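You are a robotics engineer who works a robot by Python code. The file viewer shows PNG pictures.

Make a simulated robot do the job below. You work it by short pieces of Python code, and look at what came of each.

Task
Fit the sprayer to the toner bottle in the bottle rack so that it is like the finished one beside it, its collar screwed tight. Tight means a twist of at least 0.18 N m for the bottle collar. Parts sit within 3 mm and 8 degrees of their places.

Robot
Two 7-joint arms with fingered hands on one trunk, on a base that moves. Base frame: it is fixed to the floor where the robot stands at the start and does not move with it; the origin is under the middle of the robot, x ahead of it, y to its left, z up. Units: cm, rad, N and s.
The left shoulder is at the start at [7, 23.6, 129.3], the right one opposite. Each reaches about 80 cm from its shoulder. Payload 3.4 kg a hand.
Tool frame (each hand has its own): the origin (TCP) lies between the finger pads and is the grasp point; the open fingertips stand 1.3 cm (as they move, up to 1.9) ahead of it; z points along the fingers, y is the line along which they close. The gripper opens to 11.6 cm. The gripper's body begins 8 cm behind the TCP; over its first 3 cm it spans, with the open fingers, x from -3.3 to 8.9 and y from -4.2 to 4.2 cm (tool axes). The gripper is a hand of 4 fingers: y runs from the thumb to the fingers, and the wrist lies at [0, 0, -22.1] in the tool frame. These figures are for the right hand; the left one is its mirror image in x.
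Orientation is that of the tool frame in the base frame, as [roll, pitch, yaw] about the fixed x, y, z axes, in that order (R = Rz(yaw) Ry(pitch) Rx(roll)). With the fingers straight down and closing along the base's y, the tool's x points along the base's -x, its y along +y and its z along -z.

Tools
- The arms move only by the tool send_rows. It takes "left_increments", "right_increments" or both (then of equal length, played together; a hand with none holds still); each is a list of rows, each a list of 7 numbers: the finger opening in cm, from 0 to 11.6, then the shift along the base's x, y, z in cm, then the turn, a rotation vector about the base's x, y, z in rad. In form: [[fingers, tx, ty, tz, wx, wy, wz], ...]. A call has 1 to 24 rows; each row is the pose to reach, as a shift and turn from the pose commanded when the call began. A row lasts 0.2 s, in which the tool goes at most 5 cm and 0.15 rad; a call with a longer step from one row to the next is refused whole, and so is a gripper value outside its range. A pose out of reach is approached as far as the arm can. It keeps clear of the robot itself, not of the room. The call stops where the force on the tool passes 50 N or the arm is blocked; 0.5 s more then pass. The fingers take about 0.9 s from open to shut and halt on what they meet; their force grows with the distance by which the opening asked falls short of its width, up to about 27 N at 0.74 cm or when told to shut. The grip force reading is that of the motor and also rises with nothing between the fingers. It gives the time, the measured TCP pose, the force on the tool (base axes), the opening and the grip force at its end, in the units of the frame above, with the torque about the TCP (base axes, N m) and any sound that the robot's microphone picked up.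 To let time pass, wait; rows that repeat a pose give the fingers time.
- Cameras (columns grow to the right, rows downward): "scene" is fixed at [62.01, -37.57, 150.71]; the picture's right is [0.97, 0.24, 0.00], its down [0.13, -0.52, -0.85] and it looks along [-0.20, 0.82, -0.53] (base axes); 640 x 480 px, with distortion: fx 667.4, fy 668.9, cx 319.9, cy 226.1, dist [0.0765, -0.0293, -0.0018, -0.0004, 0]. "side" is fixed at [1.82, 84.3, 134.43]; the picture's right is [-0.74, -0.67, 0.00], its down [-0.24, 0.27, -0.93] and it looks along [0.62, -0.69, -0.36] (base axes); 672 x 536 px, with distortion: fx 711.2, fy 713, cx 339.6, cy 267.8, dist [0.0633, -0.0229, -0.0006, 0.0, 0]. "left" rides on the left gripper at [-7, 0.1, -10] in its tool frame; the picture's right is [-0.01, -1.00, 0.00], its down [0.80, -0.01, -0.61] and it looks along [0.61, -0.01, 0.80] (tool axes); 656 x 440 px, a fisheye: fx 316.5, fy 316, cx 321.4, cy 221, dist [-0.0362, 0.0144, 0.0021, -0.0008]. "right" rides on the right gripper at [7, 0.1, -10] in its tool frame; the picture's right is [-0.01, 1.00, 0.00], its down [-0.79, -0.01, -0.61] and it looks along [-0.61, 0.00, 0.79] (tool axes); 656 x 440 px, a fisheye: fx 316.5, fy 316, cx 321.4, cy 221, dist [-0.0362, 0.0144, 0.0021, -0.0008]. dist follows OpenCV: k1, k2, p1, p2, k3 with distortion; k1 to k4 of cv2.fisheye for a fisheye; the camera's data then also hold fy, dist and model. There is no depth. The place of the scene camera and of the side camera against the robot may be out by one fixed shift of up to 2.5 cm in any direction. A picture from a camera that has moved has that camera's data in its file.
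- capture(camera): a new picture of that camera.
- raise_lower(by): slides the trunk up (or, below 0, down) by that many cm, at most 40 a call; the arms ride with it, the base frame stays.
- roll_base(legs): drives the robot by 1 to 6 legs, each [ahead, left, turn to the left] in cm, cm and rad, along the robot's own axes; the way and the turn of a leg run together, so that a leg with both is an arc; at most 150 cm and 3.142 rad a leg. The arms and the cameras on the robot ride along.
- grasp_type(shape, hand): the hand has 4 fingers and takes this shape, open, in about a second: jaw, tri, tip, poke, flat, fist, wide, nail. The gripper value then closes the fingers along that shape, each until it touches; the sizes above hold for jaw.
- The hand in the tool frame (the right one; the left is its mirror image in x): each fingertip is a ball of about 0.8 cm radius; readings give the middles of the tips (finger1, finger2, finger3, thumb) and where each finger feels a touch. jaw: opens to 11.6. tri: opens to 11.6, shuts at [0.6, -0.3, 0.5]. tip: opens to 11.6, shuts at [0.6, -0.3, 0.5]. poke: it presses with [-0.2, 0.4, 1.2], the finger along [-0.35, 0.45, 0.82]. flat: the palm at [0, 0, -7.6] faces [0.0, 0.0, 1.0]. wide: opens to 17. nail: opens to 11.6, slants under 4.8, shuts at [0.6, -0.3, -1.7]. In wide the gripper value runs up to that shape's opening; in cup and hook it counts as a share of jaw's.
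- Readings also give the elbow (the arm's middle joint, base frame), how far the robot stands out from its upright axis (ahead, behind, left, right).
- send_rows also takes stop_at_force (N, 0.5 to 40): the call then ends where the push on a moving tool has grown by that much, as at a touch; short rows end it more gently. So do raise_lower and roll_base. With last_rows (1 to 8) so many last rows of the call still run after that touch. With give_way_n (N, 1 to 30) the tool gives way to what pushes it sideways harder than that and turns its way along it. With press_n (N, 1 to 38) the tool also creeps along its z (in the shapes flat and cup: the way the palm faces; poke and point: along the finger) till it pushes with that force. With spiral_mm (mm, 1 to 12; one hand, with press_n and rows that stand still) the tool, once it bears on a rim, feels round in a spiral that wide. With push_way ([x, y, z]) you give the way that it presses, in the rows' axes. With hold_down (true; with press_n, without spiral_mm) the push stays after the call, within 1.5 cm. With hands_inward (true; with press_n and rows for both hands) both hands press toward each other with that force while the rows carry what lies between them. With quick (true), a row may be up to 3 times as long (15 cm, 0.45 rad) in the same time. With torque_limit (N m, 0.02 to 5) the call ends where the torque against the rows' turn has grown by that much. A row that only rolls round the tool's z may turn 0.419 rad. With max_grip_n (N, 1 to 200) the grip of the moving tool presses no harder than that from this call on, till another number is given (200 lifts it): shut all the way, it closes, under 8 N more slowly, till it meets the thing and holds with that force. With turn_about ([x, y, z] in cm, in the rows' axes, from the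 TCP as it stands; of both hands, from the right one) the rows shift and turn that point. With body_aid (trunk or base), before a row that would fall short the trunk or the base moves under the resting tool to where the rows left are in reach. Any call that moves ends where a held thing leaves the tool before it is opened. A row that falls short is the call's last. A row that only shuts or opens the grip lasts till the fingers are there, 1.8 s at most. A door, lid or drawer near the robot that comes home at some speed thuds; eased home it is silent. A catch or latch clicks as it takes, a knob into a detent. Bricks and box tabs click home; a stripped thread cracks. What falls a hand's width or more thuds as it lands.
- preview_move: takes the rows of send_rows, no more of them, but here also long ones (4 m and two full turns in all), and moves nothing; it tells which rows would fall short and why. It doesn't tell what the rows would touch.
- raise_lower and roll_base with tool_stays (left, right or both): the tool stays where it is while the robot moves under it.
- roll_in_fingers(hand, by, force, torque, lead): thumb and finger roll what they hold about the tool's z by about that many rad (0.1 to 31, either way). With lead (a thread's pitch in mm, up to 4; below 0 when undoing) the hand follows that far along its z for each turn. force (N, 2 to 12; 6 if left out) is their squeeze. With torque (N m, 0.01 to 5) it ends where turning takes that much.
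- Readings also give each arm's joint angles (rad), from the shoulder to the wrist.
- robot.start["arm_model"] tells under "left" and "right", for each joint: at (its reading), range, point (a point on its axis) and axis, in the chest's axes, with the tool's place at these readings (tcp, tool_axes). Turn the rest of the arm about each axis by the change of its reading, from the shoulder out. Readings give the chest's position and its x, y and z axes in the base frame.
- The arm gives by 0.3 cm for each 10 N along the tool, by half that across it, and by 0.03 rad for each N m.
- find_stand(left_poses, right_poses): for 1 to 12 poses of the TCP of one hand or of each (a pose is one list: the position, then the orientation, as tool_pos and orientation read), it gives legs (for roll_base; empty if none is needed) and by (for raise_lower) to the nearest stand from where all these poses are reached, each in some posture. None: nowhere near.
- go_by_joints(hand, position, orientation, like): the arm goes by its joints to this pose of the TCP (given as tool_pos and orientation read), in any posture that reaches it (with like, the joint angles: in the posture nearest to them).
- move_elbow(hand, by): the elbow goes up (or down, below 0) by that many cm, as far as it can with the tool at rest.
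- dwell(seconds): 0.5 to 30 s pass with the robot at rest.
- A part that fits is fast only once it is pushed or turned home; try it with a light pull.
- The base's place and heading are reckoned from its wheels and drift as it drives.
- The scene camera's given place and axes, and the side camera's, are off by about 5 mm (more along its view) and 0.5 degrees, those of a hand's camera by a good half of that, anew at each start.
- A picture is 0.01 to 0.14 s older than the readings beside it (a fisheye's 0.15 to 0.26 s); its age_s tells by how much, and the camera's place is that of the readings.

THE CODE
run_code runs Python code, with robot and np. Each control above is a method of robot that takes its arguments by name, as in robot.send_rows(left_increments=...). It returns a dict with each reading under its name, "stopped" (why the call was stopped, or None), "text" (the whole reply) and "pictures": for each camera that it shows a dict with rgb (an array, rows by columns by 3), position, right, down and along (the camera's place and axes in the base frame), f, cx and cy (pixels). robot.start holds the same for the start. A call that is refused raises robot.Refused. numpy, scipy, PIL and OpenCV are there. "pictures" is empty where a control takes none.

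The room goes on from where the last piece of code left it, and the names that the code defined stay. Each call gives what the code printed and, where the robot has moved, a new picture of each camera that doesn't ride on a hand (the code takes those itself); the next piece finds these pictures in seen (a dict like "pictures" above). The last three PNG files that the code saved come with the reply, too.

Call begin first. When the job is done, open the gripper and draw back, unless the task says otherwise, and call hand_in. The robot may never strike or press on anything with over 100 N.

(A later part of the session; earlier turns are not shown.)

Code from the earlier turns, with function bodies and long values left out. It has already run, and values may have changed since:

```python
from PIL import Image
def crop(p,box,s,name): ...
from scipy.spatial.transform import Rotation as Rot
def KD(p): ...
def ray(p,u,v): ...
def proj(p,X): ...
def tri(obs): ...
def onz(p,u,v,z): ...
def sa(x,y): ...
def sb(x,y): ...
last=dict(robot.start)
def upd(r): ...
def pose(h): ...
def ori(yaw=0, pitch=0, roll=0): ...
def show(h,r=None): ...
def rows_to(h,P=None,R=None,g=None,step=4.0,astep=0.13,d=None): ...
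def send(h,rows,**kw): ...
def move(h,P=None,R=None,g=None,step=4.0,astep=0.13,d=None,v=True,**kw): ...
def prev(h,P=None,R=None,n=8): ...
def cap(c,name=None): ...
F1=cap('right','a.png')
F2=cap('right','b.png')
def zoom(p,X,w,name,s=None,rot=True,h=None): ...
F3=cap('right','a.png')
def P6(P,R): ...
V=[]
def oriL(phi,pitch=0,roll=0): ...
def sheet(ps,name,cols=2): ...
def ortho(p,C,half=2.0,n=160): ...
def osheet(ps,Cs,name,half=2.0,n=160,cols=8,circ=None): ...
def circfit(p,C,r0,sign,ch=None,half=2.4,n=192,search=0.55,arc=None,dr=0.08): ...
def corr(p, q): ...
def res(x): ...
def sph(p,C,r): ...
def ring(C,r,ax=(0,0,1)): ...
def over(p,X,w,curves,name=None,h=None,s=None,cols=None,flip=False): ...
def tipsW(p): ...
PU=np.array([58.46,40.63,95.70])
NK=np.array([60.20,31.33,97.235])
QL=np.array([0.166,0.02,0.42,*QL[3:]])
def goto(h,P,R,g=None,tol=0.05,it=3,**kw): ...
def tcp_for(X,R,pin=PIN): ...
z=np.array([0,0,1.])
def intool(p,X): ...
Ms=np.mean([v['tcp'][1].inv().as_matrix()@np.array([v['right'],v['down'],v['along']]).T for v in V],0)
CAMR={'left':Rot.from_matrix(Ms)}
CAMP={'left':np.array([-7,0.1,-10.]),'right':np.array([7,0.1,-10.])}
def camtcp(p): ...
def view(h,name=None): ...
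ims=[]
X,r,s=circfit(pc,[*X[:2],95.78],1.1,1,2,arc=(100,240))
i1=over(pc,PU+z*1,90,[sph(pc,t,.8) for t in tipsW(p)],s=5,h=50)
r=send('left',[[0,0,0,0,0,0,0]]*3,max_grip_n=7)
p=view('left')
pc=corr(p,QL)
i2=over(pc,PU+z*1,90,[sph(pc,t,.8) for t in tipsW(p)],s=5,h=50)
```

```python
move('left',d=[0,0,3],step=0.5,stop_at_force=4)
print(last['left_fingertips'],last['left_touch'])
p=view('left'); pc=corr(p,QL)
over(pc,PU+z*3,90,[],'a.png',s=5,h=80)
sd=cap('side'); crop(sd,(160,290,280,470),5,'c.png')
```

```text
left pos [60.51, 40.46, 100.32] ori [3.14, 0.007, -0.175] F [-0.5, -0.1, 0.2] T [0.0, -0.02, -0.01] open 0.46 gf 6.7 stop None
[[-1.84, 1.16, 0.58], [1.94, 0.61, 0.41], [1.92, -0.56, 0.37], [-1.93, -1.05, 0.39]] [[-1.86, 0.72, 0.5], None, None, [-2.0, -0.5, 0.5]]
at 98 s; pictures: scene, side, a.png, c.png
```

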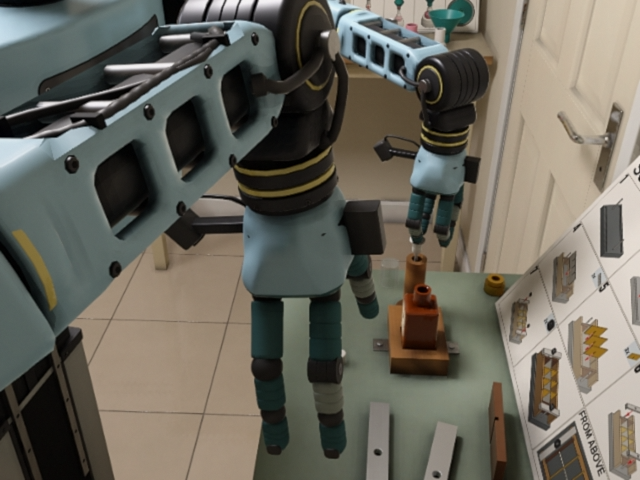

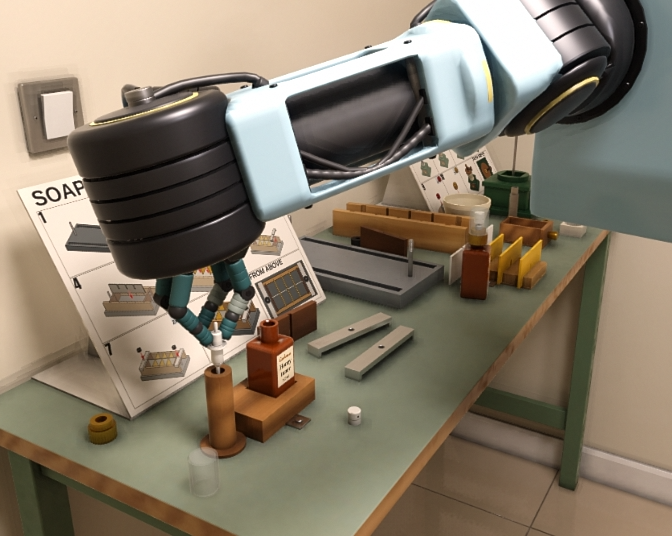

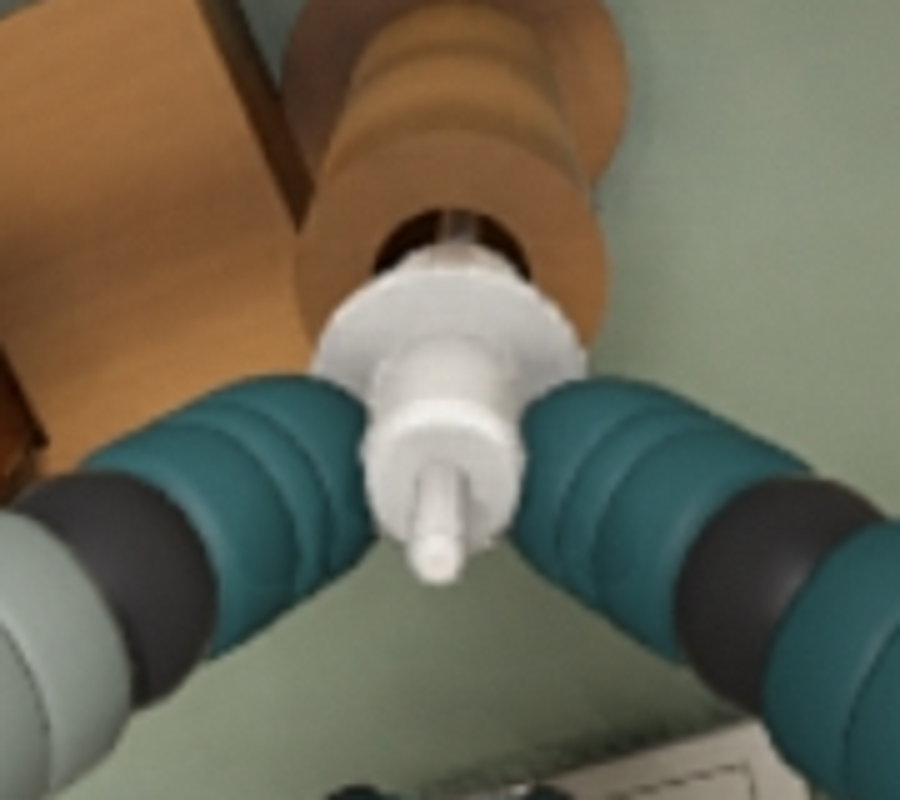

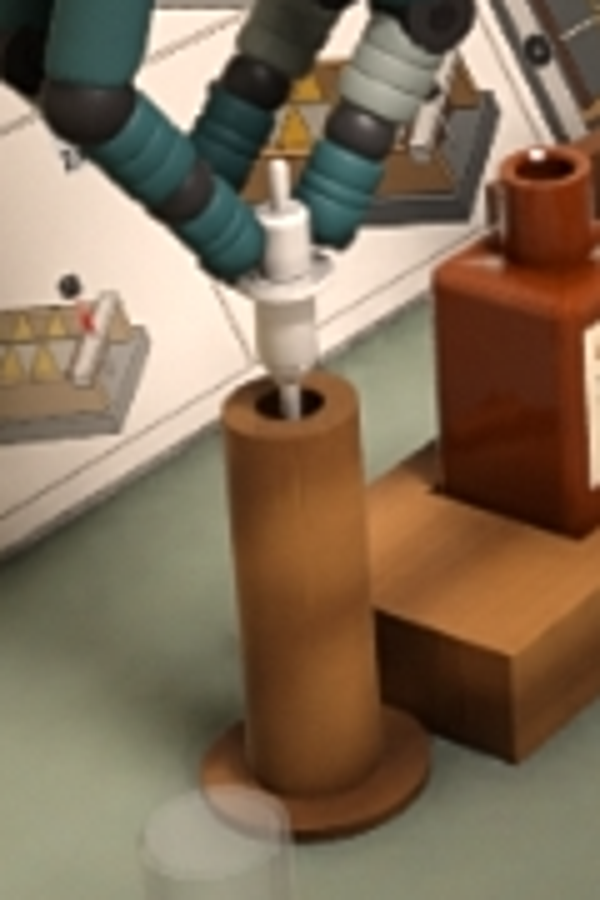

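```python
move('left',d=[0,0,9.5],step=0.7,stop_at_force=4)
p=view('left'); pc=corr(p,QL)
over(pc,PU+z*6,90,[],'a.png',s=5,h=90)
sd=cap('side'); crop(sd,(160,220,300,400),5,'c.png'); sc=cap('scene'); crop(sc,(370,150,470,320),6,'b.png')
```

```text
left pos [60.7, 40.4, 109.76] ori [3.14, 0.004, -0.177] F [0.8, -0.4, -1.0] T [-0.01, -0.03, 0.0] open 0.46 gf 7.2 stop None
at 103 s; pictures: scene, side, a.png, c.png, b.png
```

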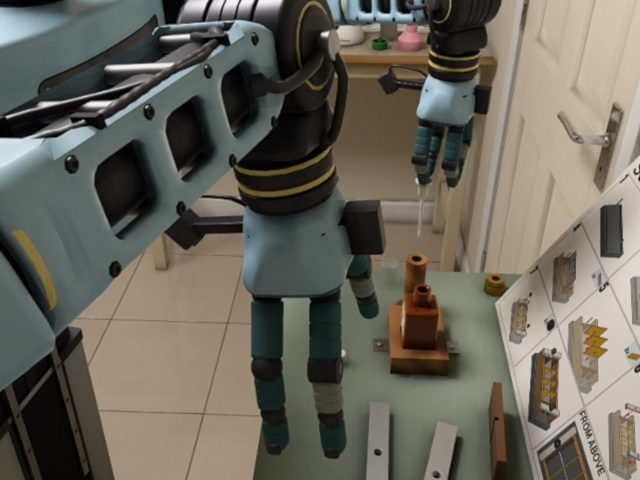

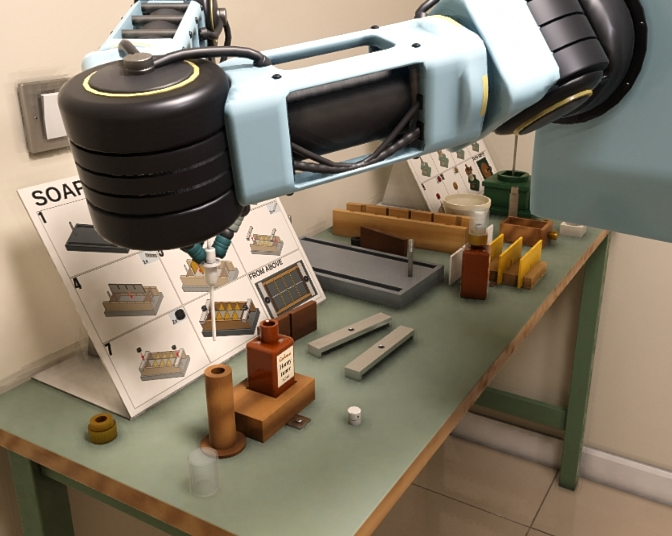

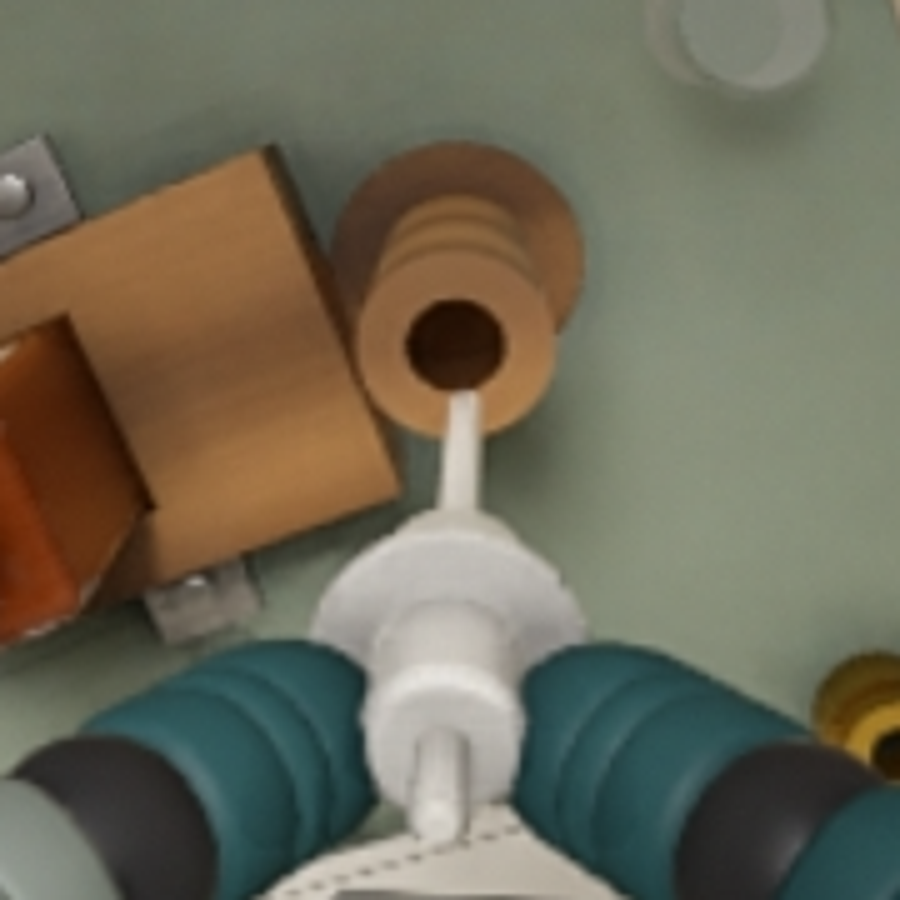

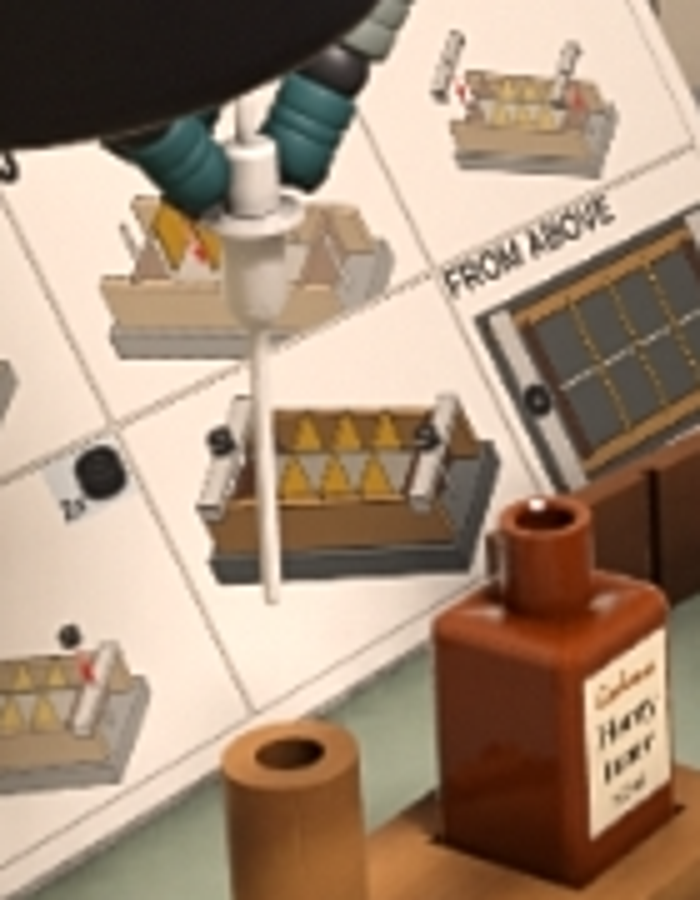

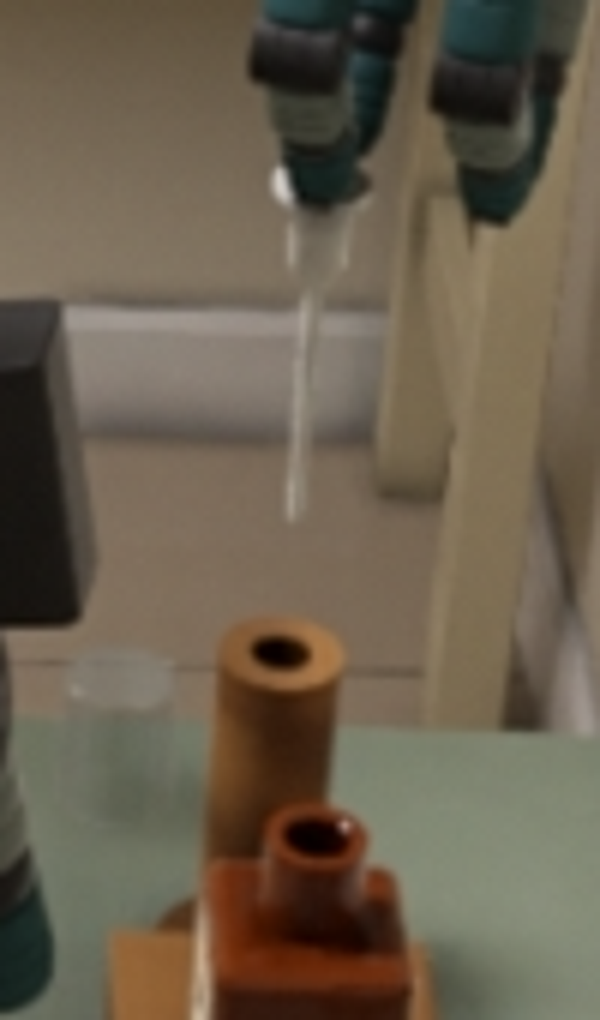

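```python
def px(box,s,x,y): return (box[0]+(x+.5)/s-.5,box[1]+(y+.5)/s-.5)
bs=(370,150);bd=(160,220)
res_={}
for n,a,b in [('tip',(292,520),(272,602)),('hole',(281,651),(290,752)),('neck',(315,835),(546,518)),('bodybot',(311,290),(260,333)),('flange',(321,186),(255,211))]:
    X,e=tri([(sc,*px(bs,6,*a)),(sd,*px(bd,5,*b))]); res_[n]=X; print(n,X,e)
print('neck-hole',res_['neck']-res_['hole'], NK-PU)
print('neck-tip',res_['neck']-res_['tip'],'axis',res_['flange']-res_['tip'])
Xh,r,s=circfit(pc,[*PU[:2],95.62],.72,-1,0); print(Xh,r)
Xn,r,s=circfit(pc,[*NK[:2],97.3],.74,-1,0); print(Xn,r)
u,v=proj(pc,PU+z*6)[0]; b=(round(u-90),round(v-90))
T=onz(pc,*px(b,5,464,398),95.62+res_['tip'][2]-res_['hole'][2]); print('tip by hand cam',T,intool(p,T))
```

```text
tip [57.068 42.474 99.383] [0.263 0.263]
hole [57.08  42.302 95.716] [0.215 0.215]
neck [58.787 33.061 97.437] [0.244 0.244]
bodybot [ 56.978  42.404 105.608] [0.232 0.232]
flange [ 56.969  42.338 108.296] [0.217 0.217]
neck-hole [ 1.707 -9.241  1.721] [ 1.74  -9.3    1.435]
neck-tip [ 1.719 -9.413 -1.947] axis [-0.099 -0.136  8.912]
[58.414 40.645 95.62 ] 0.7301850570289068
[60.14  31.311 97.3  ] 0.7366318510915801
tip by hand cam [58.432 40.762 99.288] [-2.008 -0.053 10.603]
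at 103 s; pictures: none, as the robot has not moved
```

```python
move('left',d=[1.73,-9.37,0],step=1.5)
move('left',d=[0,0,-1.5],step=0.7)
p=view('left'); pc=corr(p,QL)
over(pc,NK+z*3,60,[],'a.png',s=7)
sd=cap('side'); crop(sd,(230,220,310,360),7,'c.png'); sc=cap('scene'); crop(sc,(390,200,460,320),8,'b.png')
```

```text
left pos [62.27, 31.13, 109.88] ori [3.141, 0.006, -0.175] F [-0.1, -0.5, 0.3] T [0.01, 0.01, -0.02] open 0.46 gf 7.6 stop None
left pos [62.27, 31.04, 108.39] ori [3.141, 0.006, -0.175] F [-0.3, -0.5, 1.1] T [0.0, 0.02, -0.03] open 0.46 gf 6.6 stop None
at 106 s; pictures: scene, side, a.png, c.png, b.png
```

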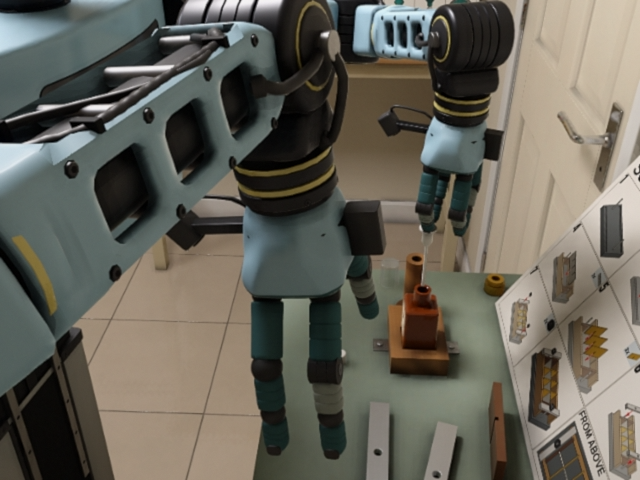

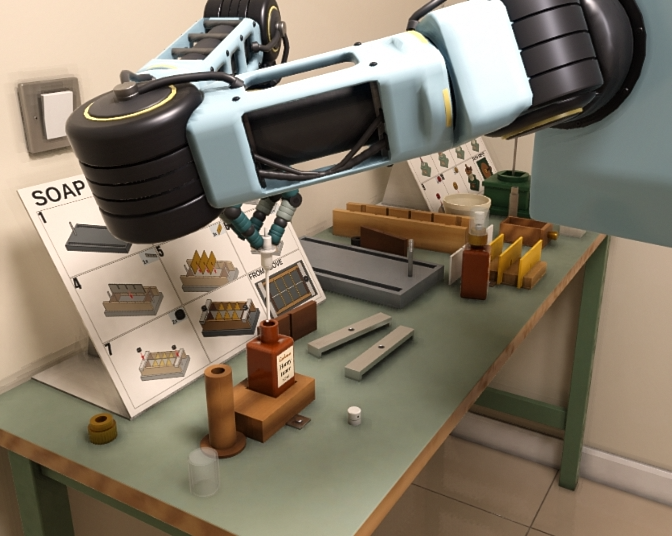

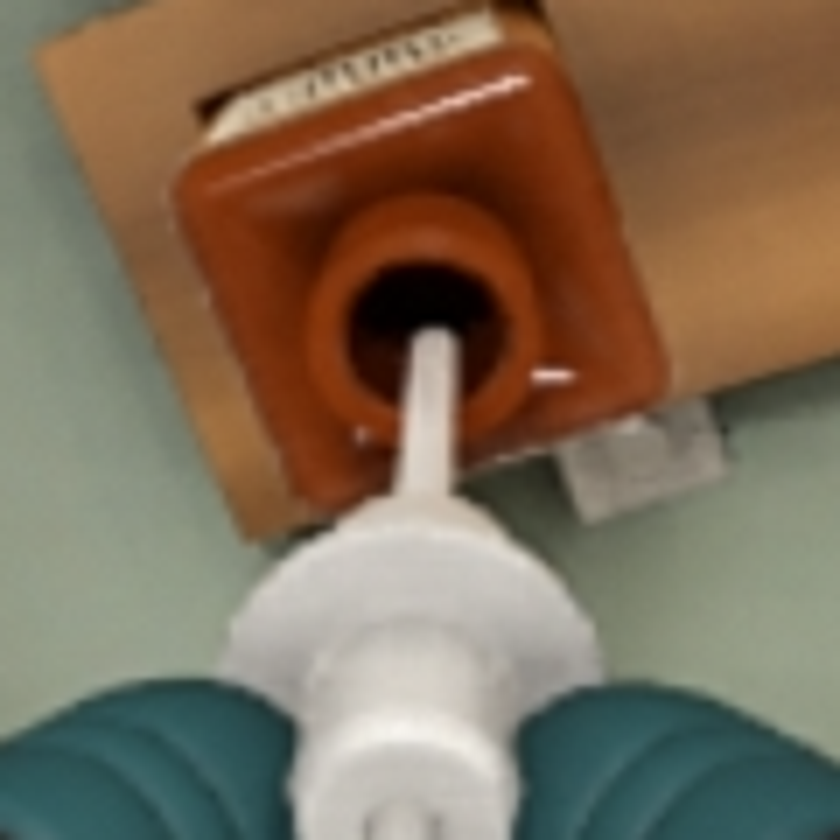

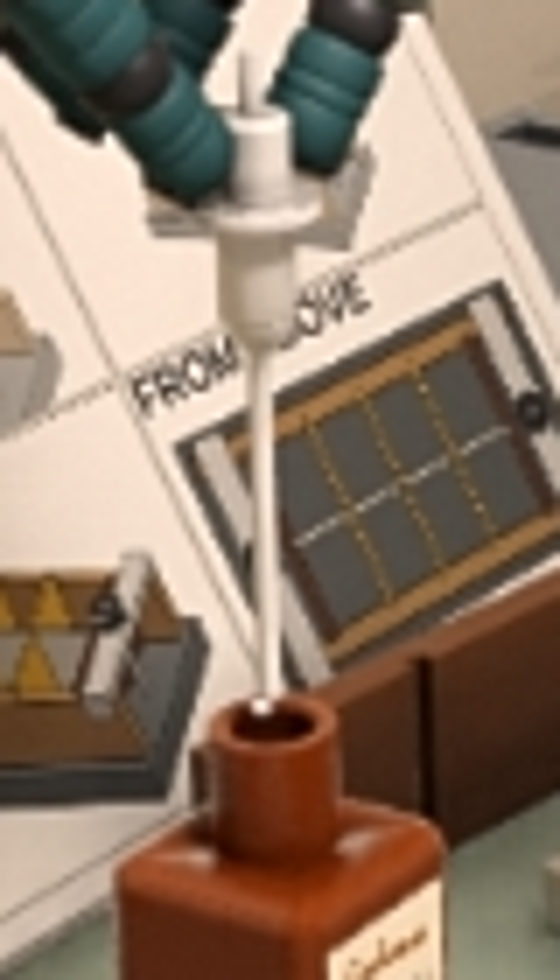

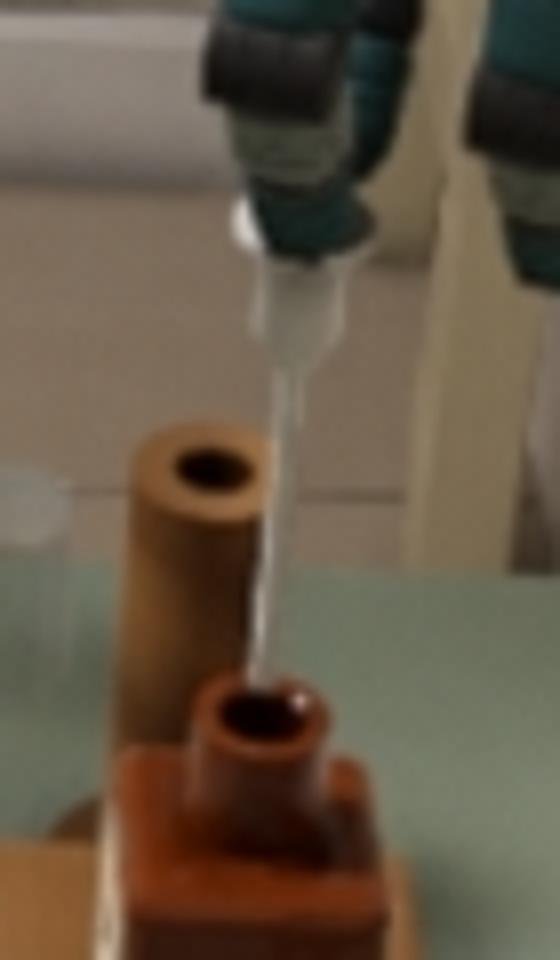

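```python
move('left',d=[0.13,0.03,0])
move('left',d=[0,0,-6.2],step=0.5,stop_at_force=3)
p=view('left'); pc=corr(p,QL)
over(pc,NK+z*2,60,[],'a.png',s=7)
sd=cap('side'); crop(sd,(230,270,310,360),10,'c.png'); sc=cap('scene'); crop(sc,(390,240,460,320),11,'b.png')
```

```text
left pos [62.54, 31.21, 108.35] ori [3.141, 0.006, -0.175] F [0.1, 0.5, 0.8] T [-0.04, 0.02, 0.04] open 0.43 gf 6.5 stop None
left pos [62.46, 31.15, 102.28] ori [3.141, 0.006, -0.175] F [-0.1, -0.5, 0.9] T [0.0, -0.02, 0.03] open 0.35 gf 7.0 stop None
at 111 s; pictures: scene, side, a.png, c.png, b.png
```

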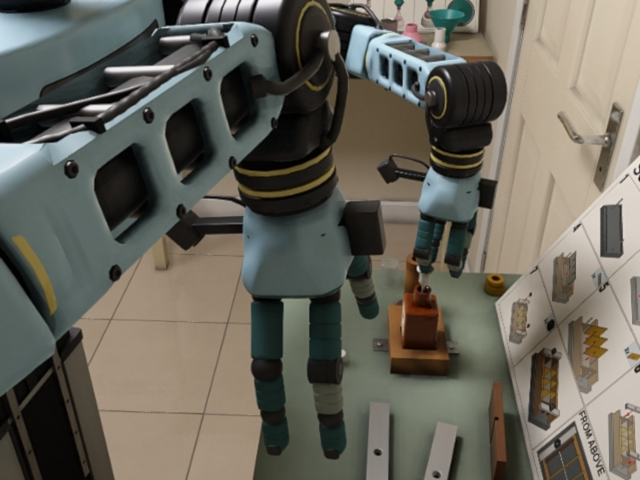

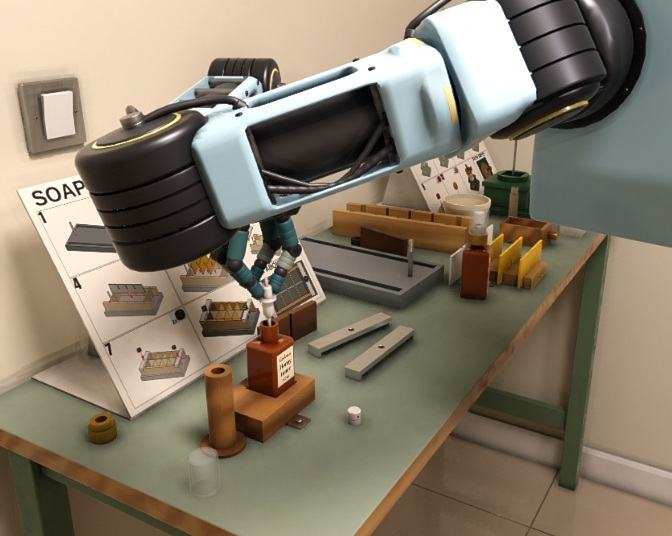

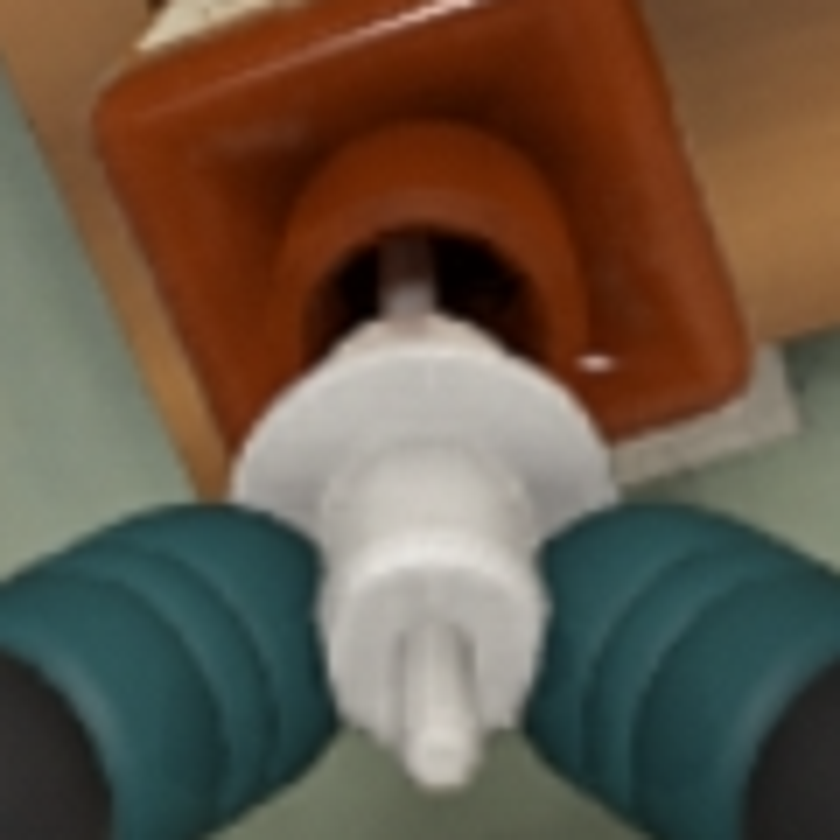

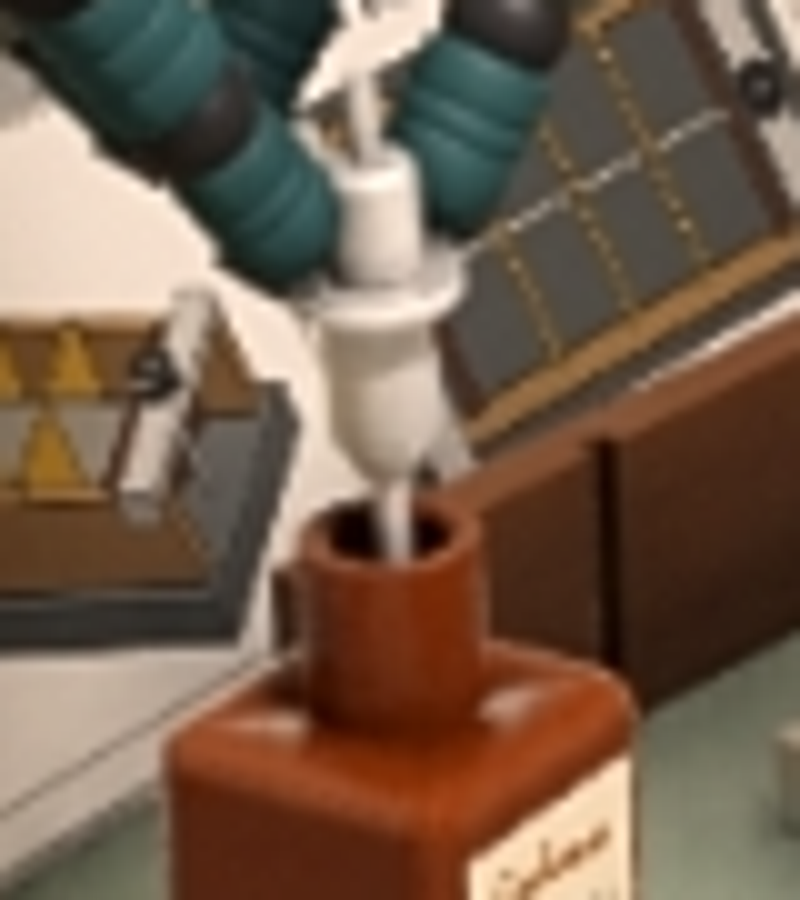

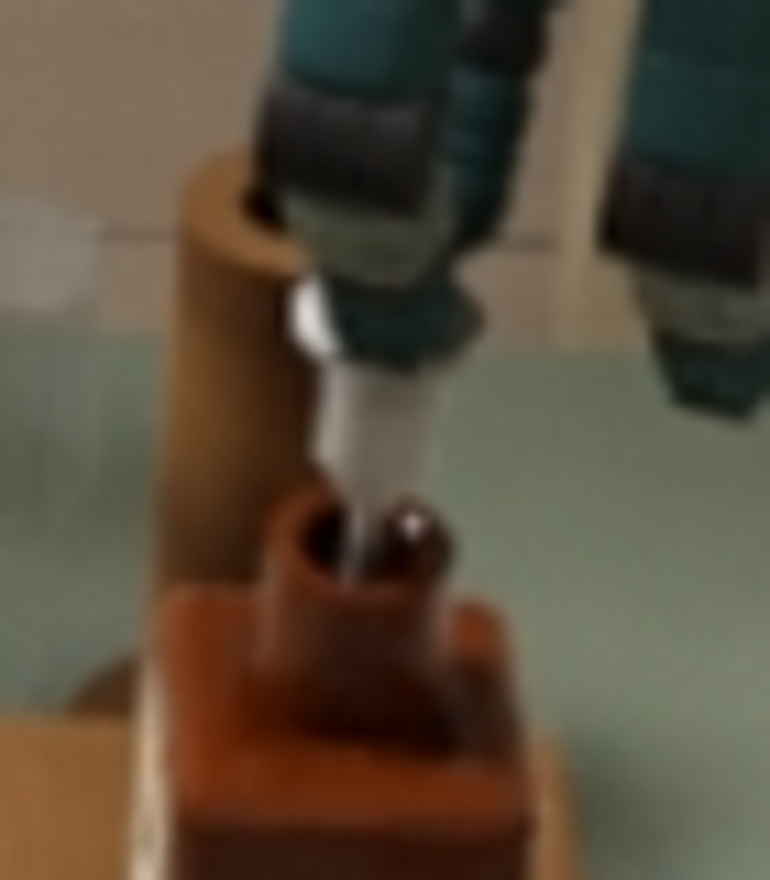

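```python
move('left',d=[0,0.06,0])
move('left',d=[0,0,-2.6],step=0.25,stop_at_force=3)
print(last['left_fingertips'],last['left_touch'])
p=view('left'); pc=corr(p,QL)
over(pc,NK+z*1,60,[],'a.png',s=7)
sd=cap('side'); crop(sd,(230,270,310,360),10,'c.png'); sc=cap('scene'); crop(sc,(390,240,460,320),11,'b.png')
```

```text
left pos [62.49, 31.23, 102.31] ori [3.141, 0.006, -0.175] F [0.0, 0.2, -0.1] T [-0.01, -0.01, 0.01] open 0.35 gf 7.0 stop None
left pos [62.55, 31.18, 99.7] ori [3.141, 0.006, -0.175] F [-0.1, 0.6, -0.2] T [0.0, 0.0, 0.03] open 0.35 gf 7.0 stop None
[[-1.84, 1.16, 0.58], [1.94, 0.61, 0.41], [1.92, -0.56, 0.37], [-1.91, -1.08, 0.52]] [[-1.99, 0.56, 0.58], None, None, [-2.0, -0.58, 0.43]]
at 114 s; pictures: scene, side, a.png, c.png, b.png
```

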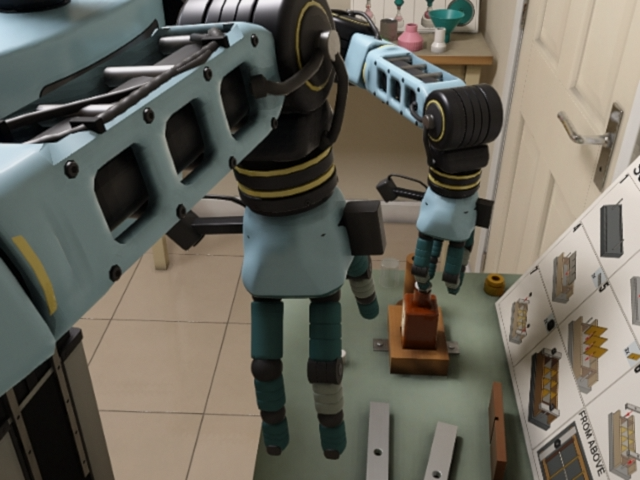

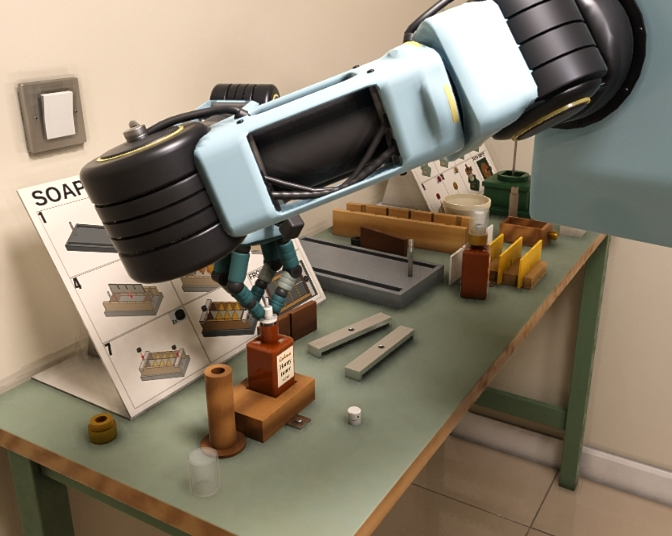

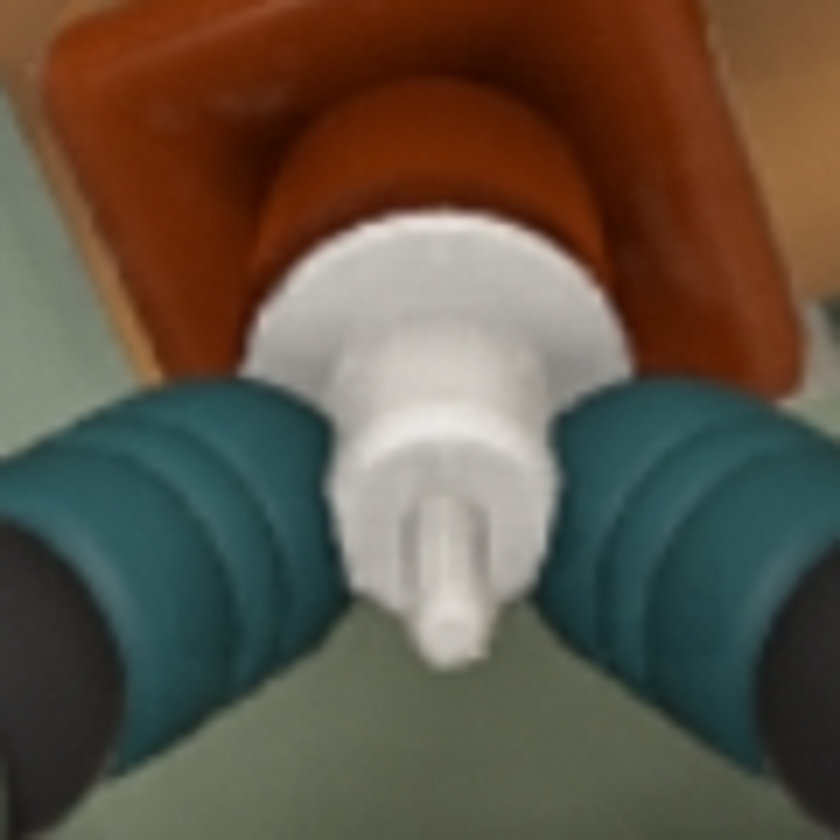

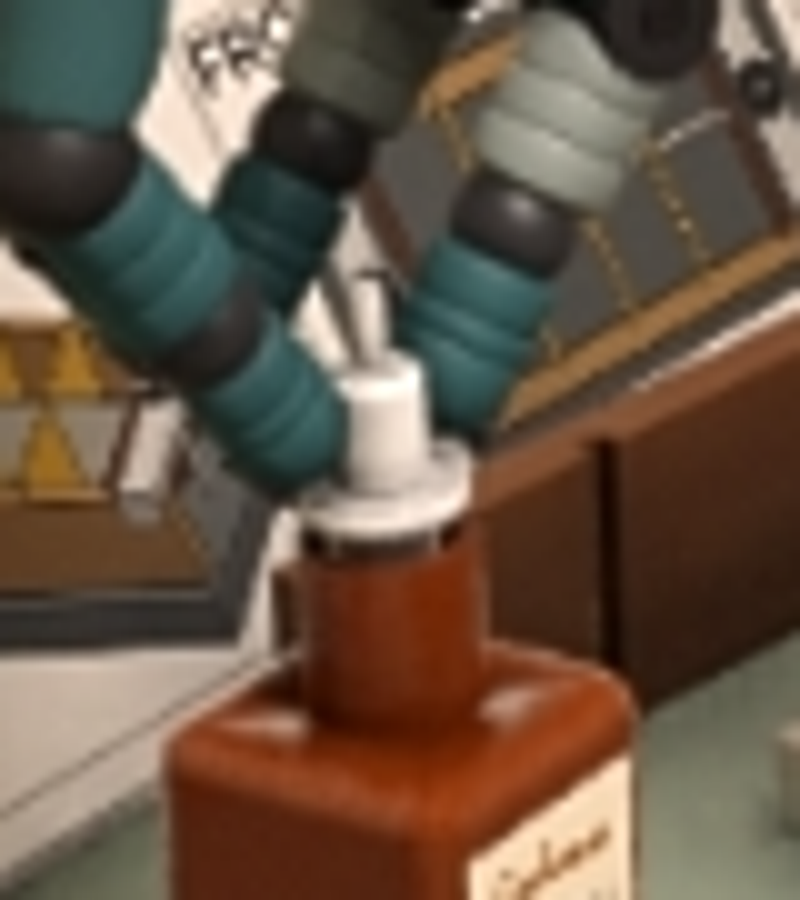

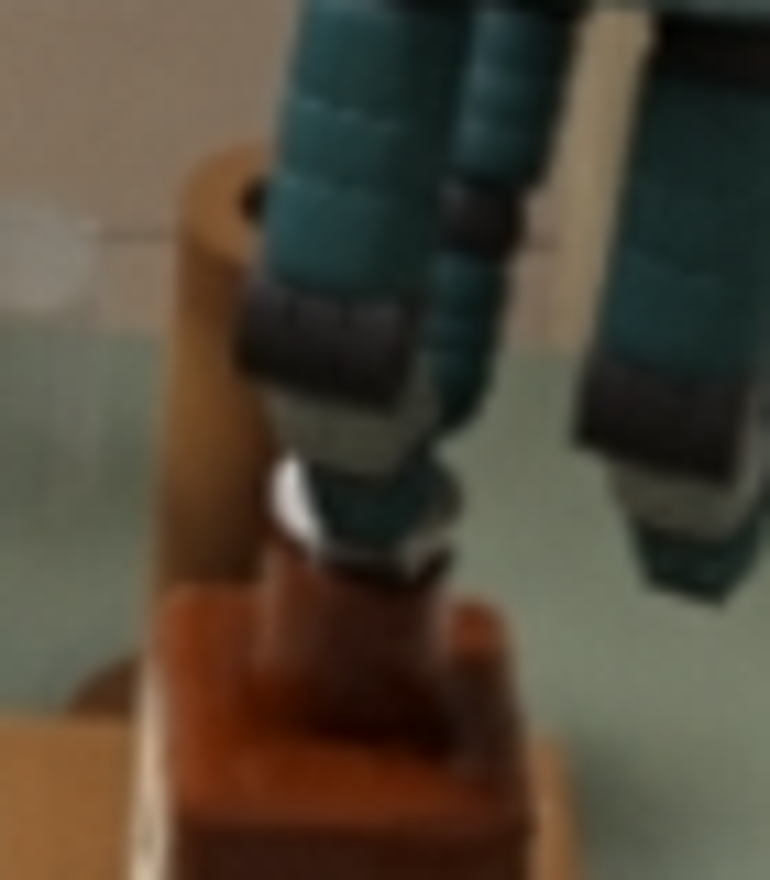

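```python
r=move('left',d=[0,0,-0.9],step=0.1,stop_at_force=2.5)
r=upd(robot.dwell(seconds=0.6)); print(last['left_mean force'],last['left_tool_pos'])
send('left',[[1.6,0,0,0,0,0,0],[3.0,0,0,0,0,0,0],[3.0,0,0,0,0,0,0]])
p=view('left'); pc=corr(p,QL)
i1=over(pc,NK+z*1,60,[],'a.png',s=7)
move('left',d=[0,0,5],step=1.5)
sd=cap('side'); crop(sd,(230,270,310,360),10,'c.png'); sc=cap('scene'); crop(sc,(390,240,460,320),11,'b.png')
```

```text
left pos [62.53, 31.1, 99.17] ori [3.141, 0.007, -0.175] F [-0.5, -1.5, 0.5] T [-0.01, 0.02, -0.02] open 0.35 gf 6.3 stop stopped in row 8 (left hand): the force on the tool changed by as much as was asked; the commanded pose now lies on the row's line, as far along as the tool got
[-0.29, -0.09, 0.61] [62.51, 31.09, 99.15]
left pos [62.53, 31.01, 104.03] ori [3.141, 0.006, -0.175] F [0.1, -0.3, 0.4] T [-0.03, 0.02, 0.01] open 2.96 gf 0.2 stop None
at 120 s; pictures: scene, side, a.png, c.png, b.png
```

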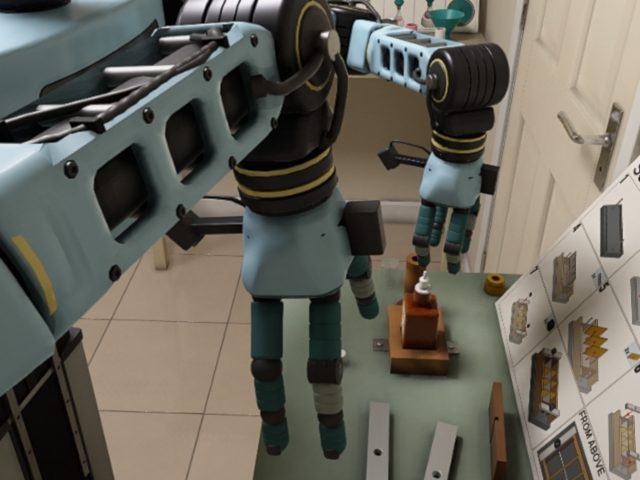

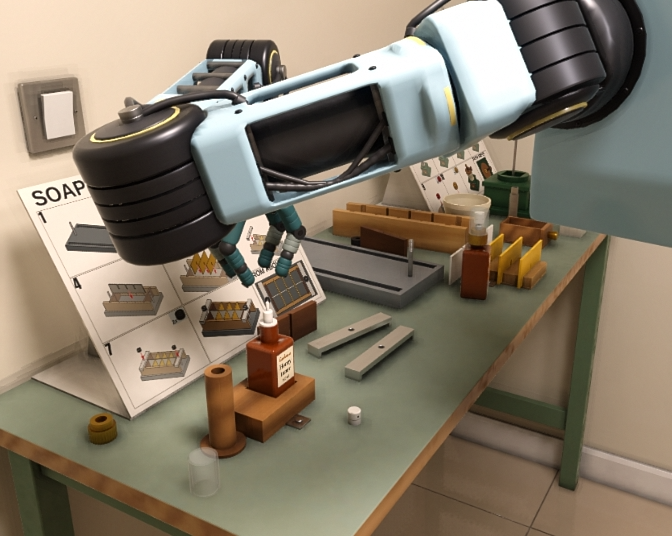

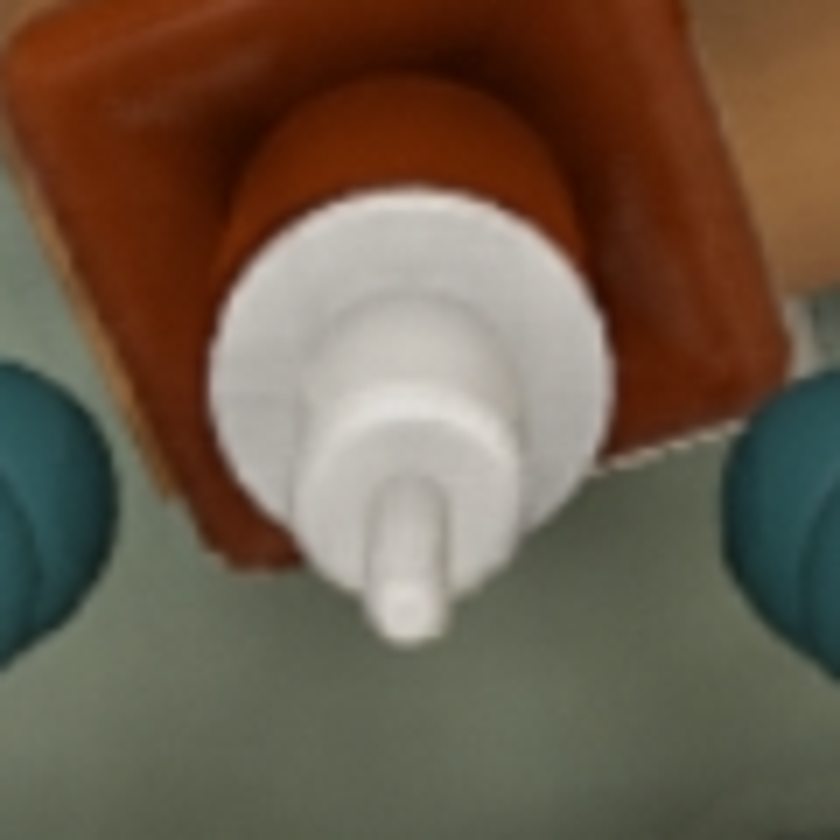

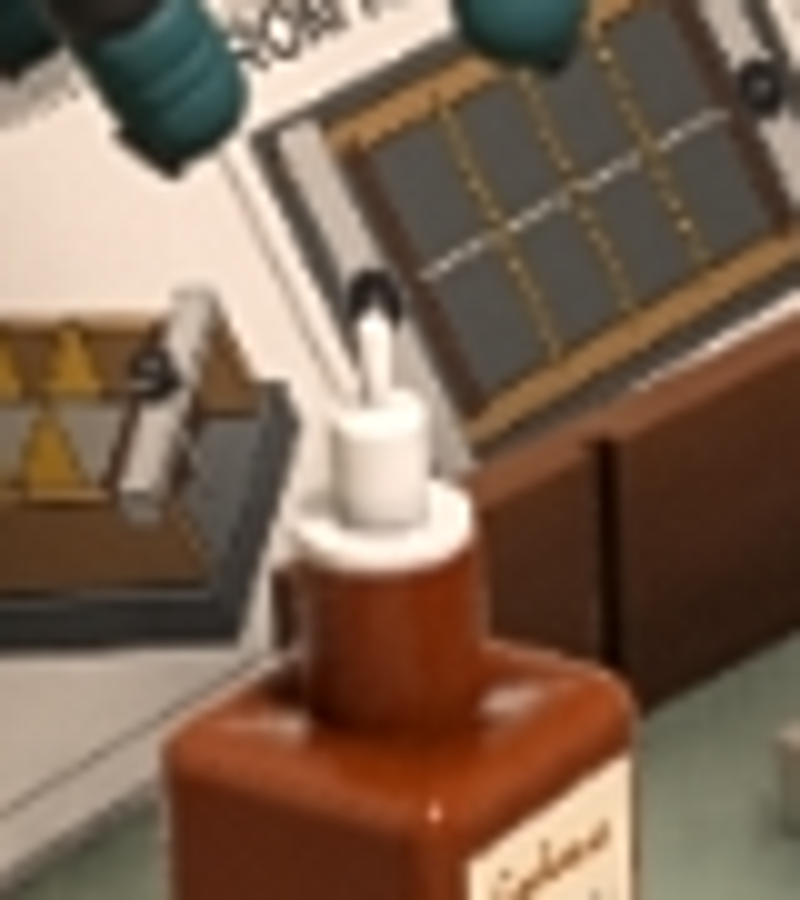

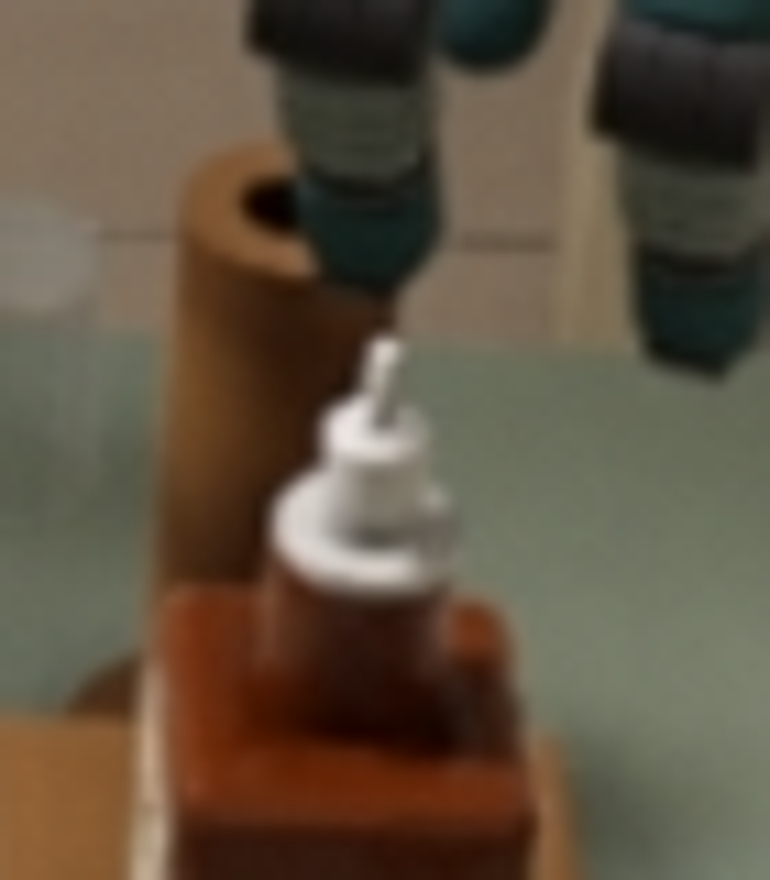

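```python
CO=np.array([70.37,48.69,88.25]); TZ=85.8
ims=[]
for i in [3,4,7,8,9,14]:
    pc=corr(V[i],QL); X,r,s=circfit(pc,CO,.63,-1,0); X2,r2,s=circfit(pc,X,1.27,1,0,search=0.1); print(X,r,X2,r2)
    ims.append(over(pc,X-z,28,[ring(X,1.27),ring(X-z*.85,1.5),ring(X-z*2.45,1.5)],s=8))
Image.fromarray(np.vstack([np.hstack(ims[:3]),np.hstack(ims[3:])])).save('a.png')
print('board corner',tri([(corr(V[3],QL),368,238),(corr(V[8],QL),334,162),(corr(V[7],QL),1106-656,512-440),(corr(V[10],QL),486,549-440)]))
print('board edge',tri([(corr(V[3],QL),368,238),(corr(V[9],QL),939-656,202)]))
FB=np.array([58.91,-15.80,0])
ims=[]
for p in [F1,F2,F3]:
    ims.append(over(p,FB+z*97.5,60,[ring(FB+z*100.7,.8),ring(FB+z*99,.8),ring(FB+z*98,1.27),ring(FB+z*97.15,1.5),ring(FB+z*95.55,1.5),ring(FB+z*101.1,1.5)],s=7,h=60)[:,200:640])
Image.fromarray(np.hstack(ims)).save('b.png')
```

```text
[70.438 48.711 88.25 ] 0.6057572367607635 [70.426 48.701 88.25 ] 1.274220238879054
[70.243 48.635 88.25 ] 0.5878740423780305 [70.223 48.622 88.25 ] 1.257934794319909
[70.347 48.743 88.25 ] 0.6349683857056226 [70.331 48.741 88.25 ] 1.2692303667244351
[70.4   48.651 88.25 ] 0.6305091096492239 [70.388 48.658 88.25 ] 1.2709177284958506
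[70.313 48.607 88.25 ] 0.6081704956655005 [70.301 48.6   88.25 ] 1.2697170387604704
[70.33  48.821 88.25 ] 0.57920500849883 [70.324 48.813 88.25 ] 1.258145390069089
board corner (array([70.807, 44.759, 86.393]), array([0.087, 0.038, 0.034, 0.051]))
board edge (array([70.436, 44.686, 86.77 ]), array([0.047, 0.047]))
at 120 s; pictures: a.png, b.png
```

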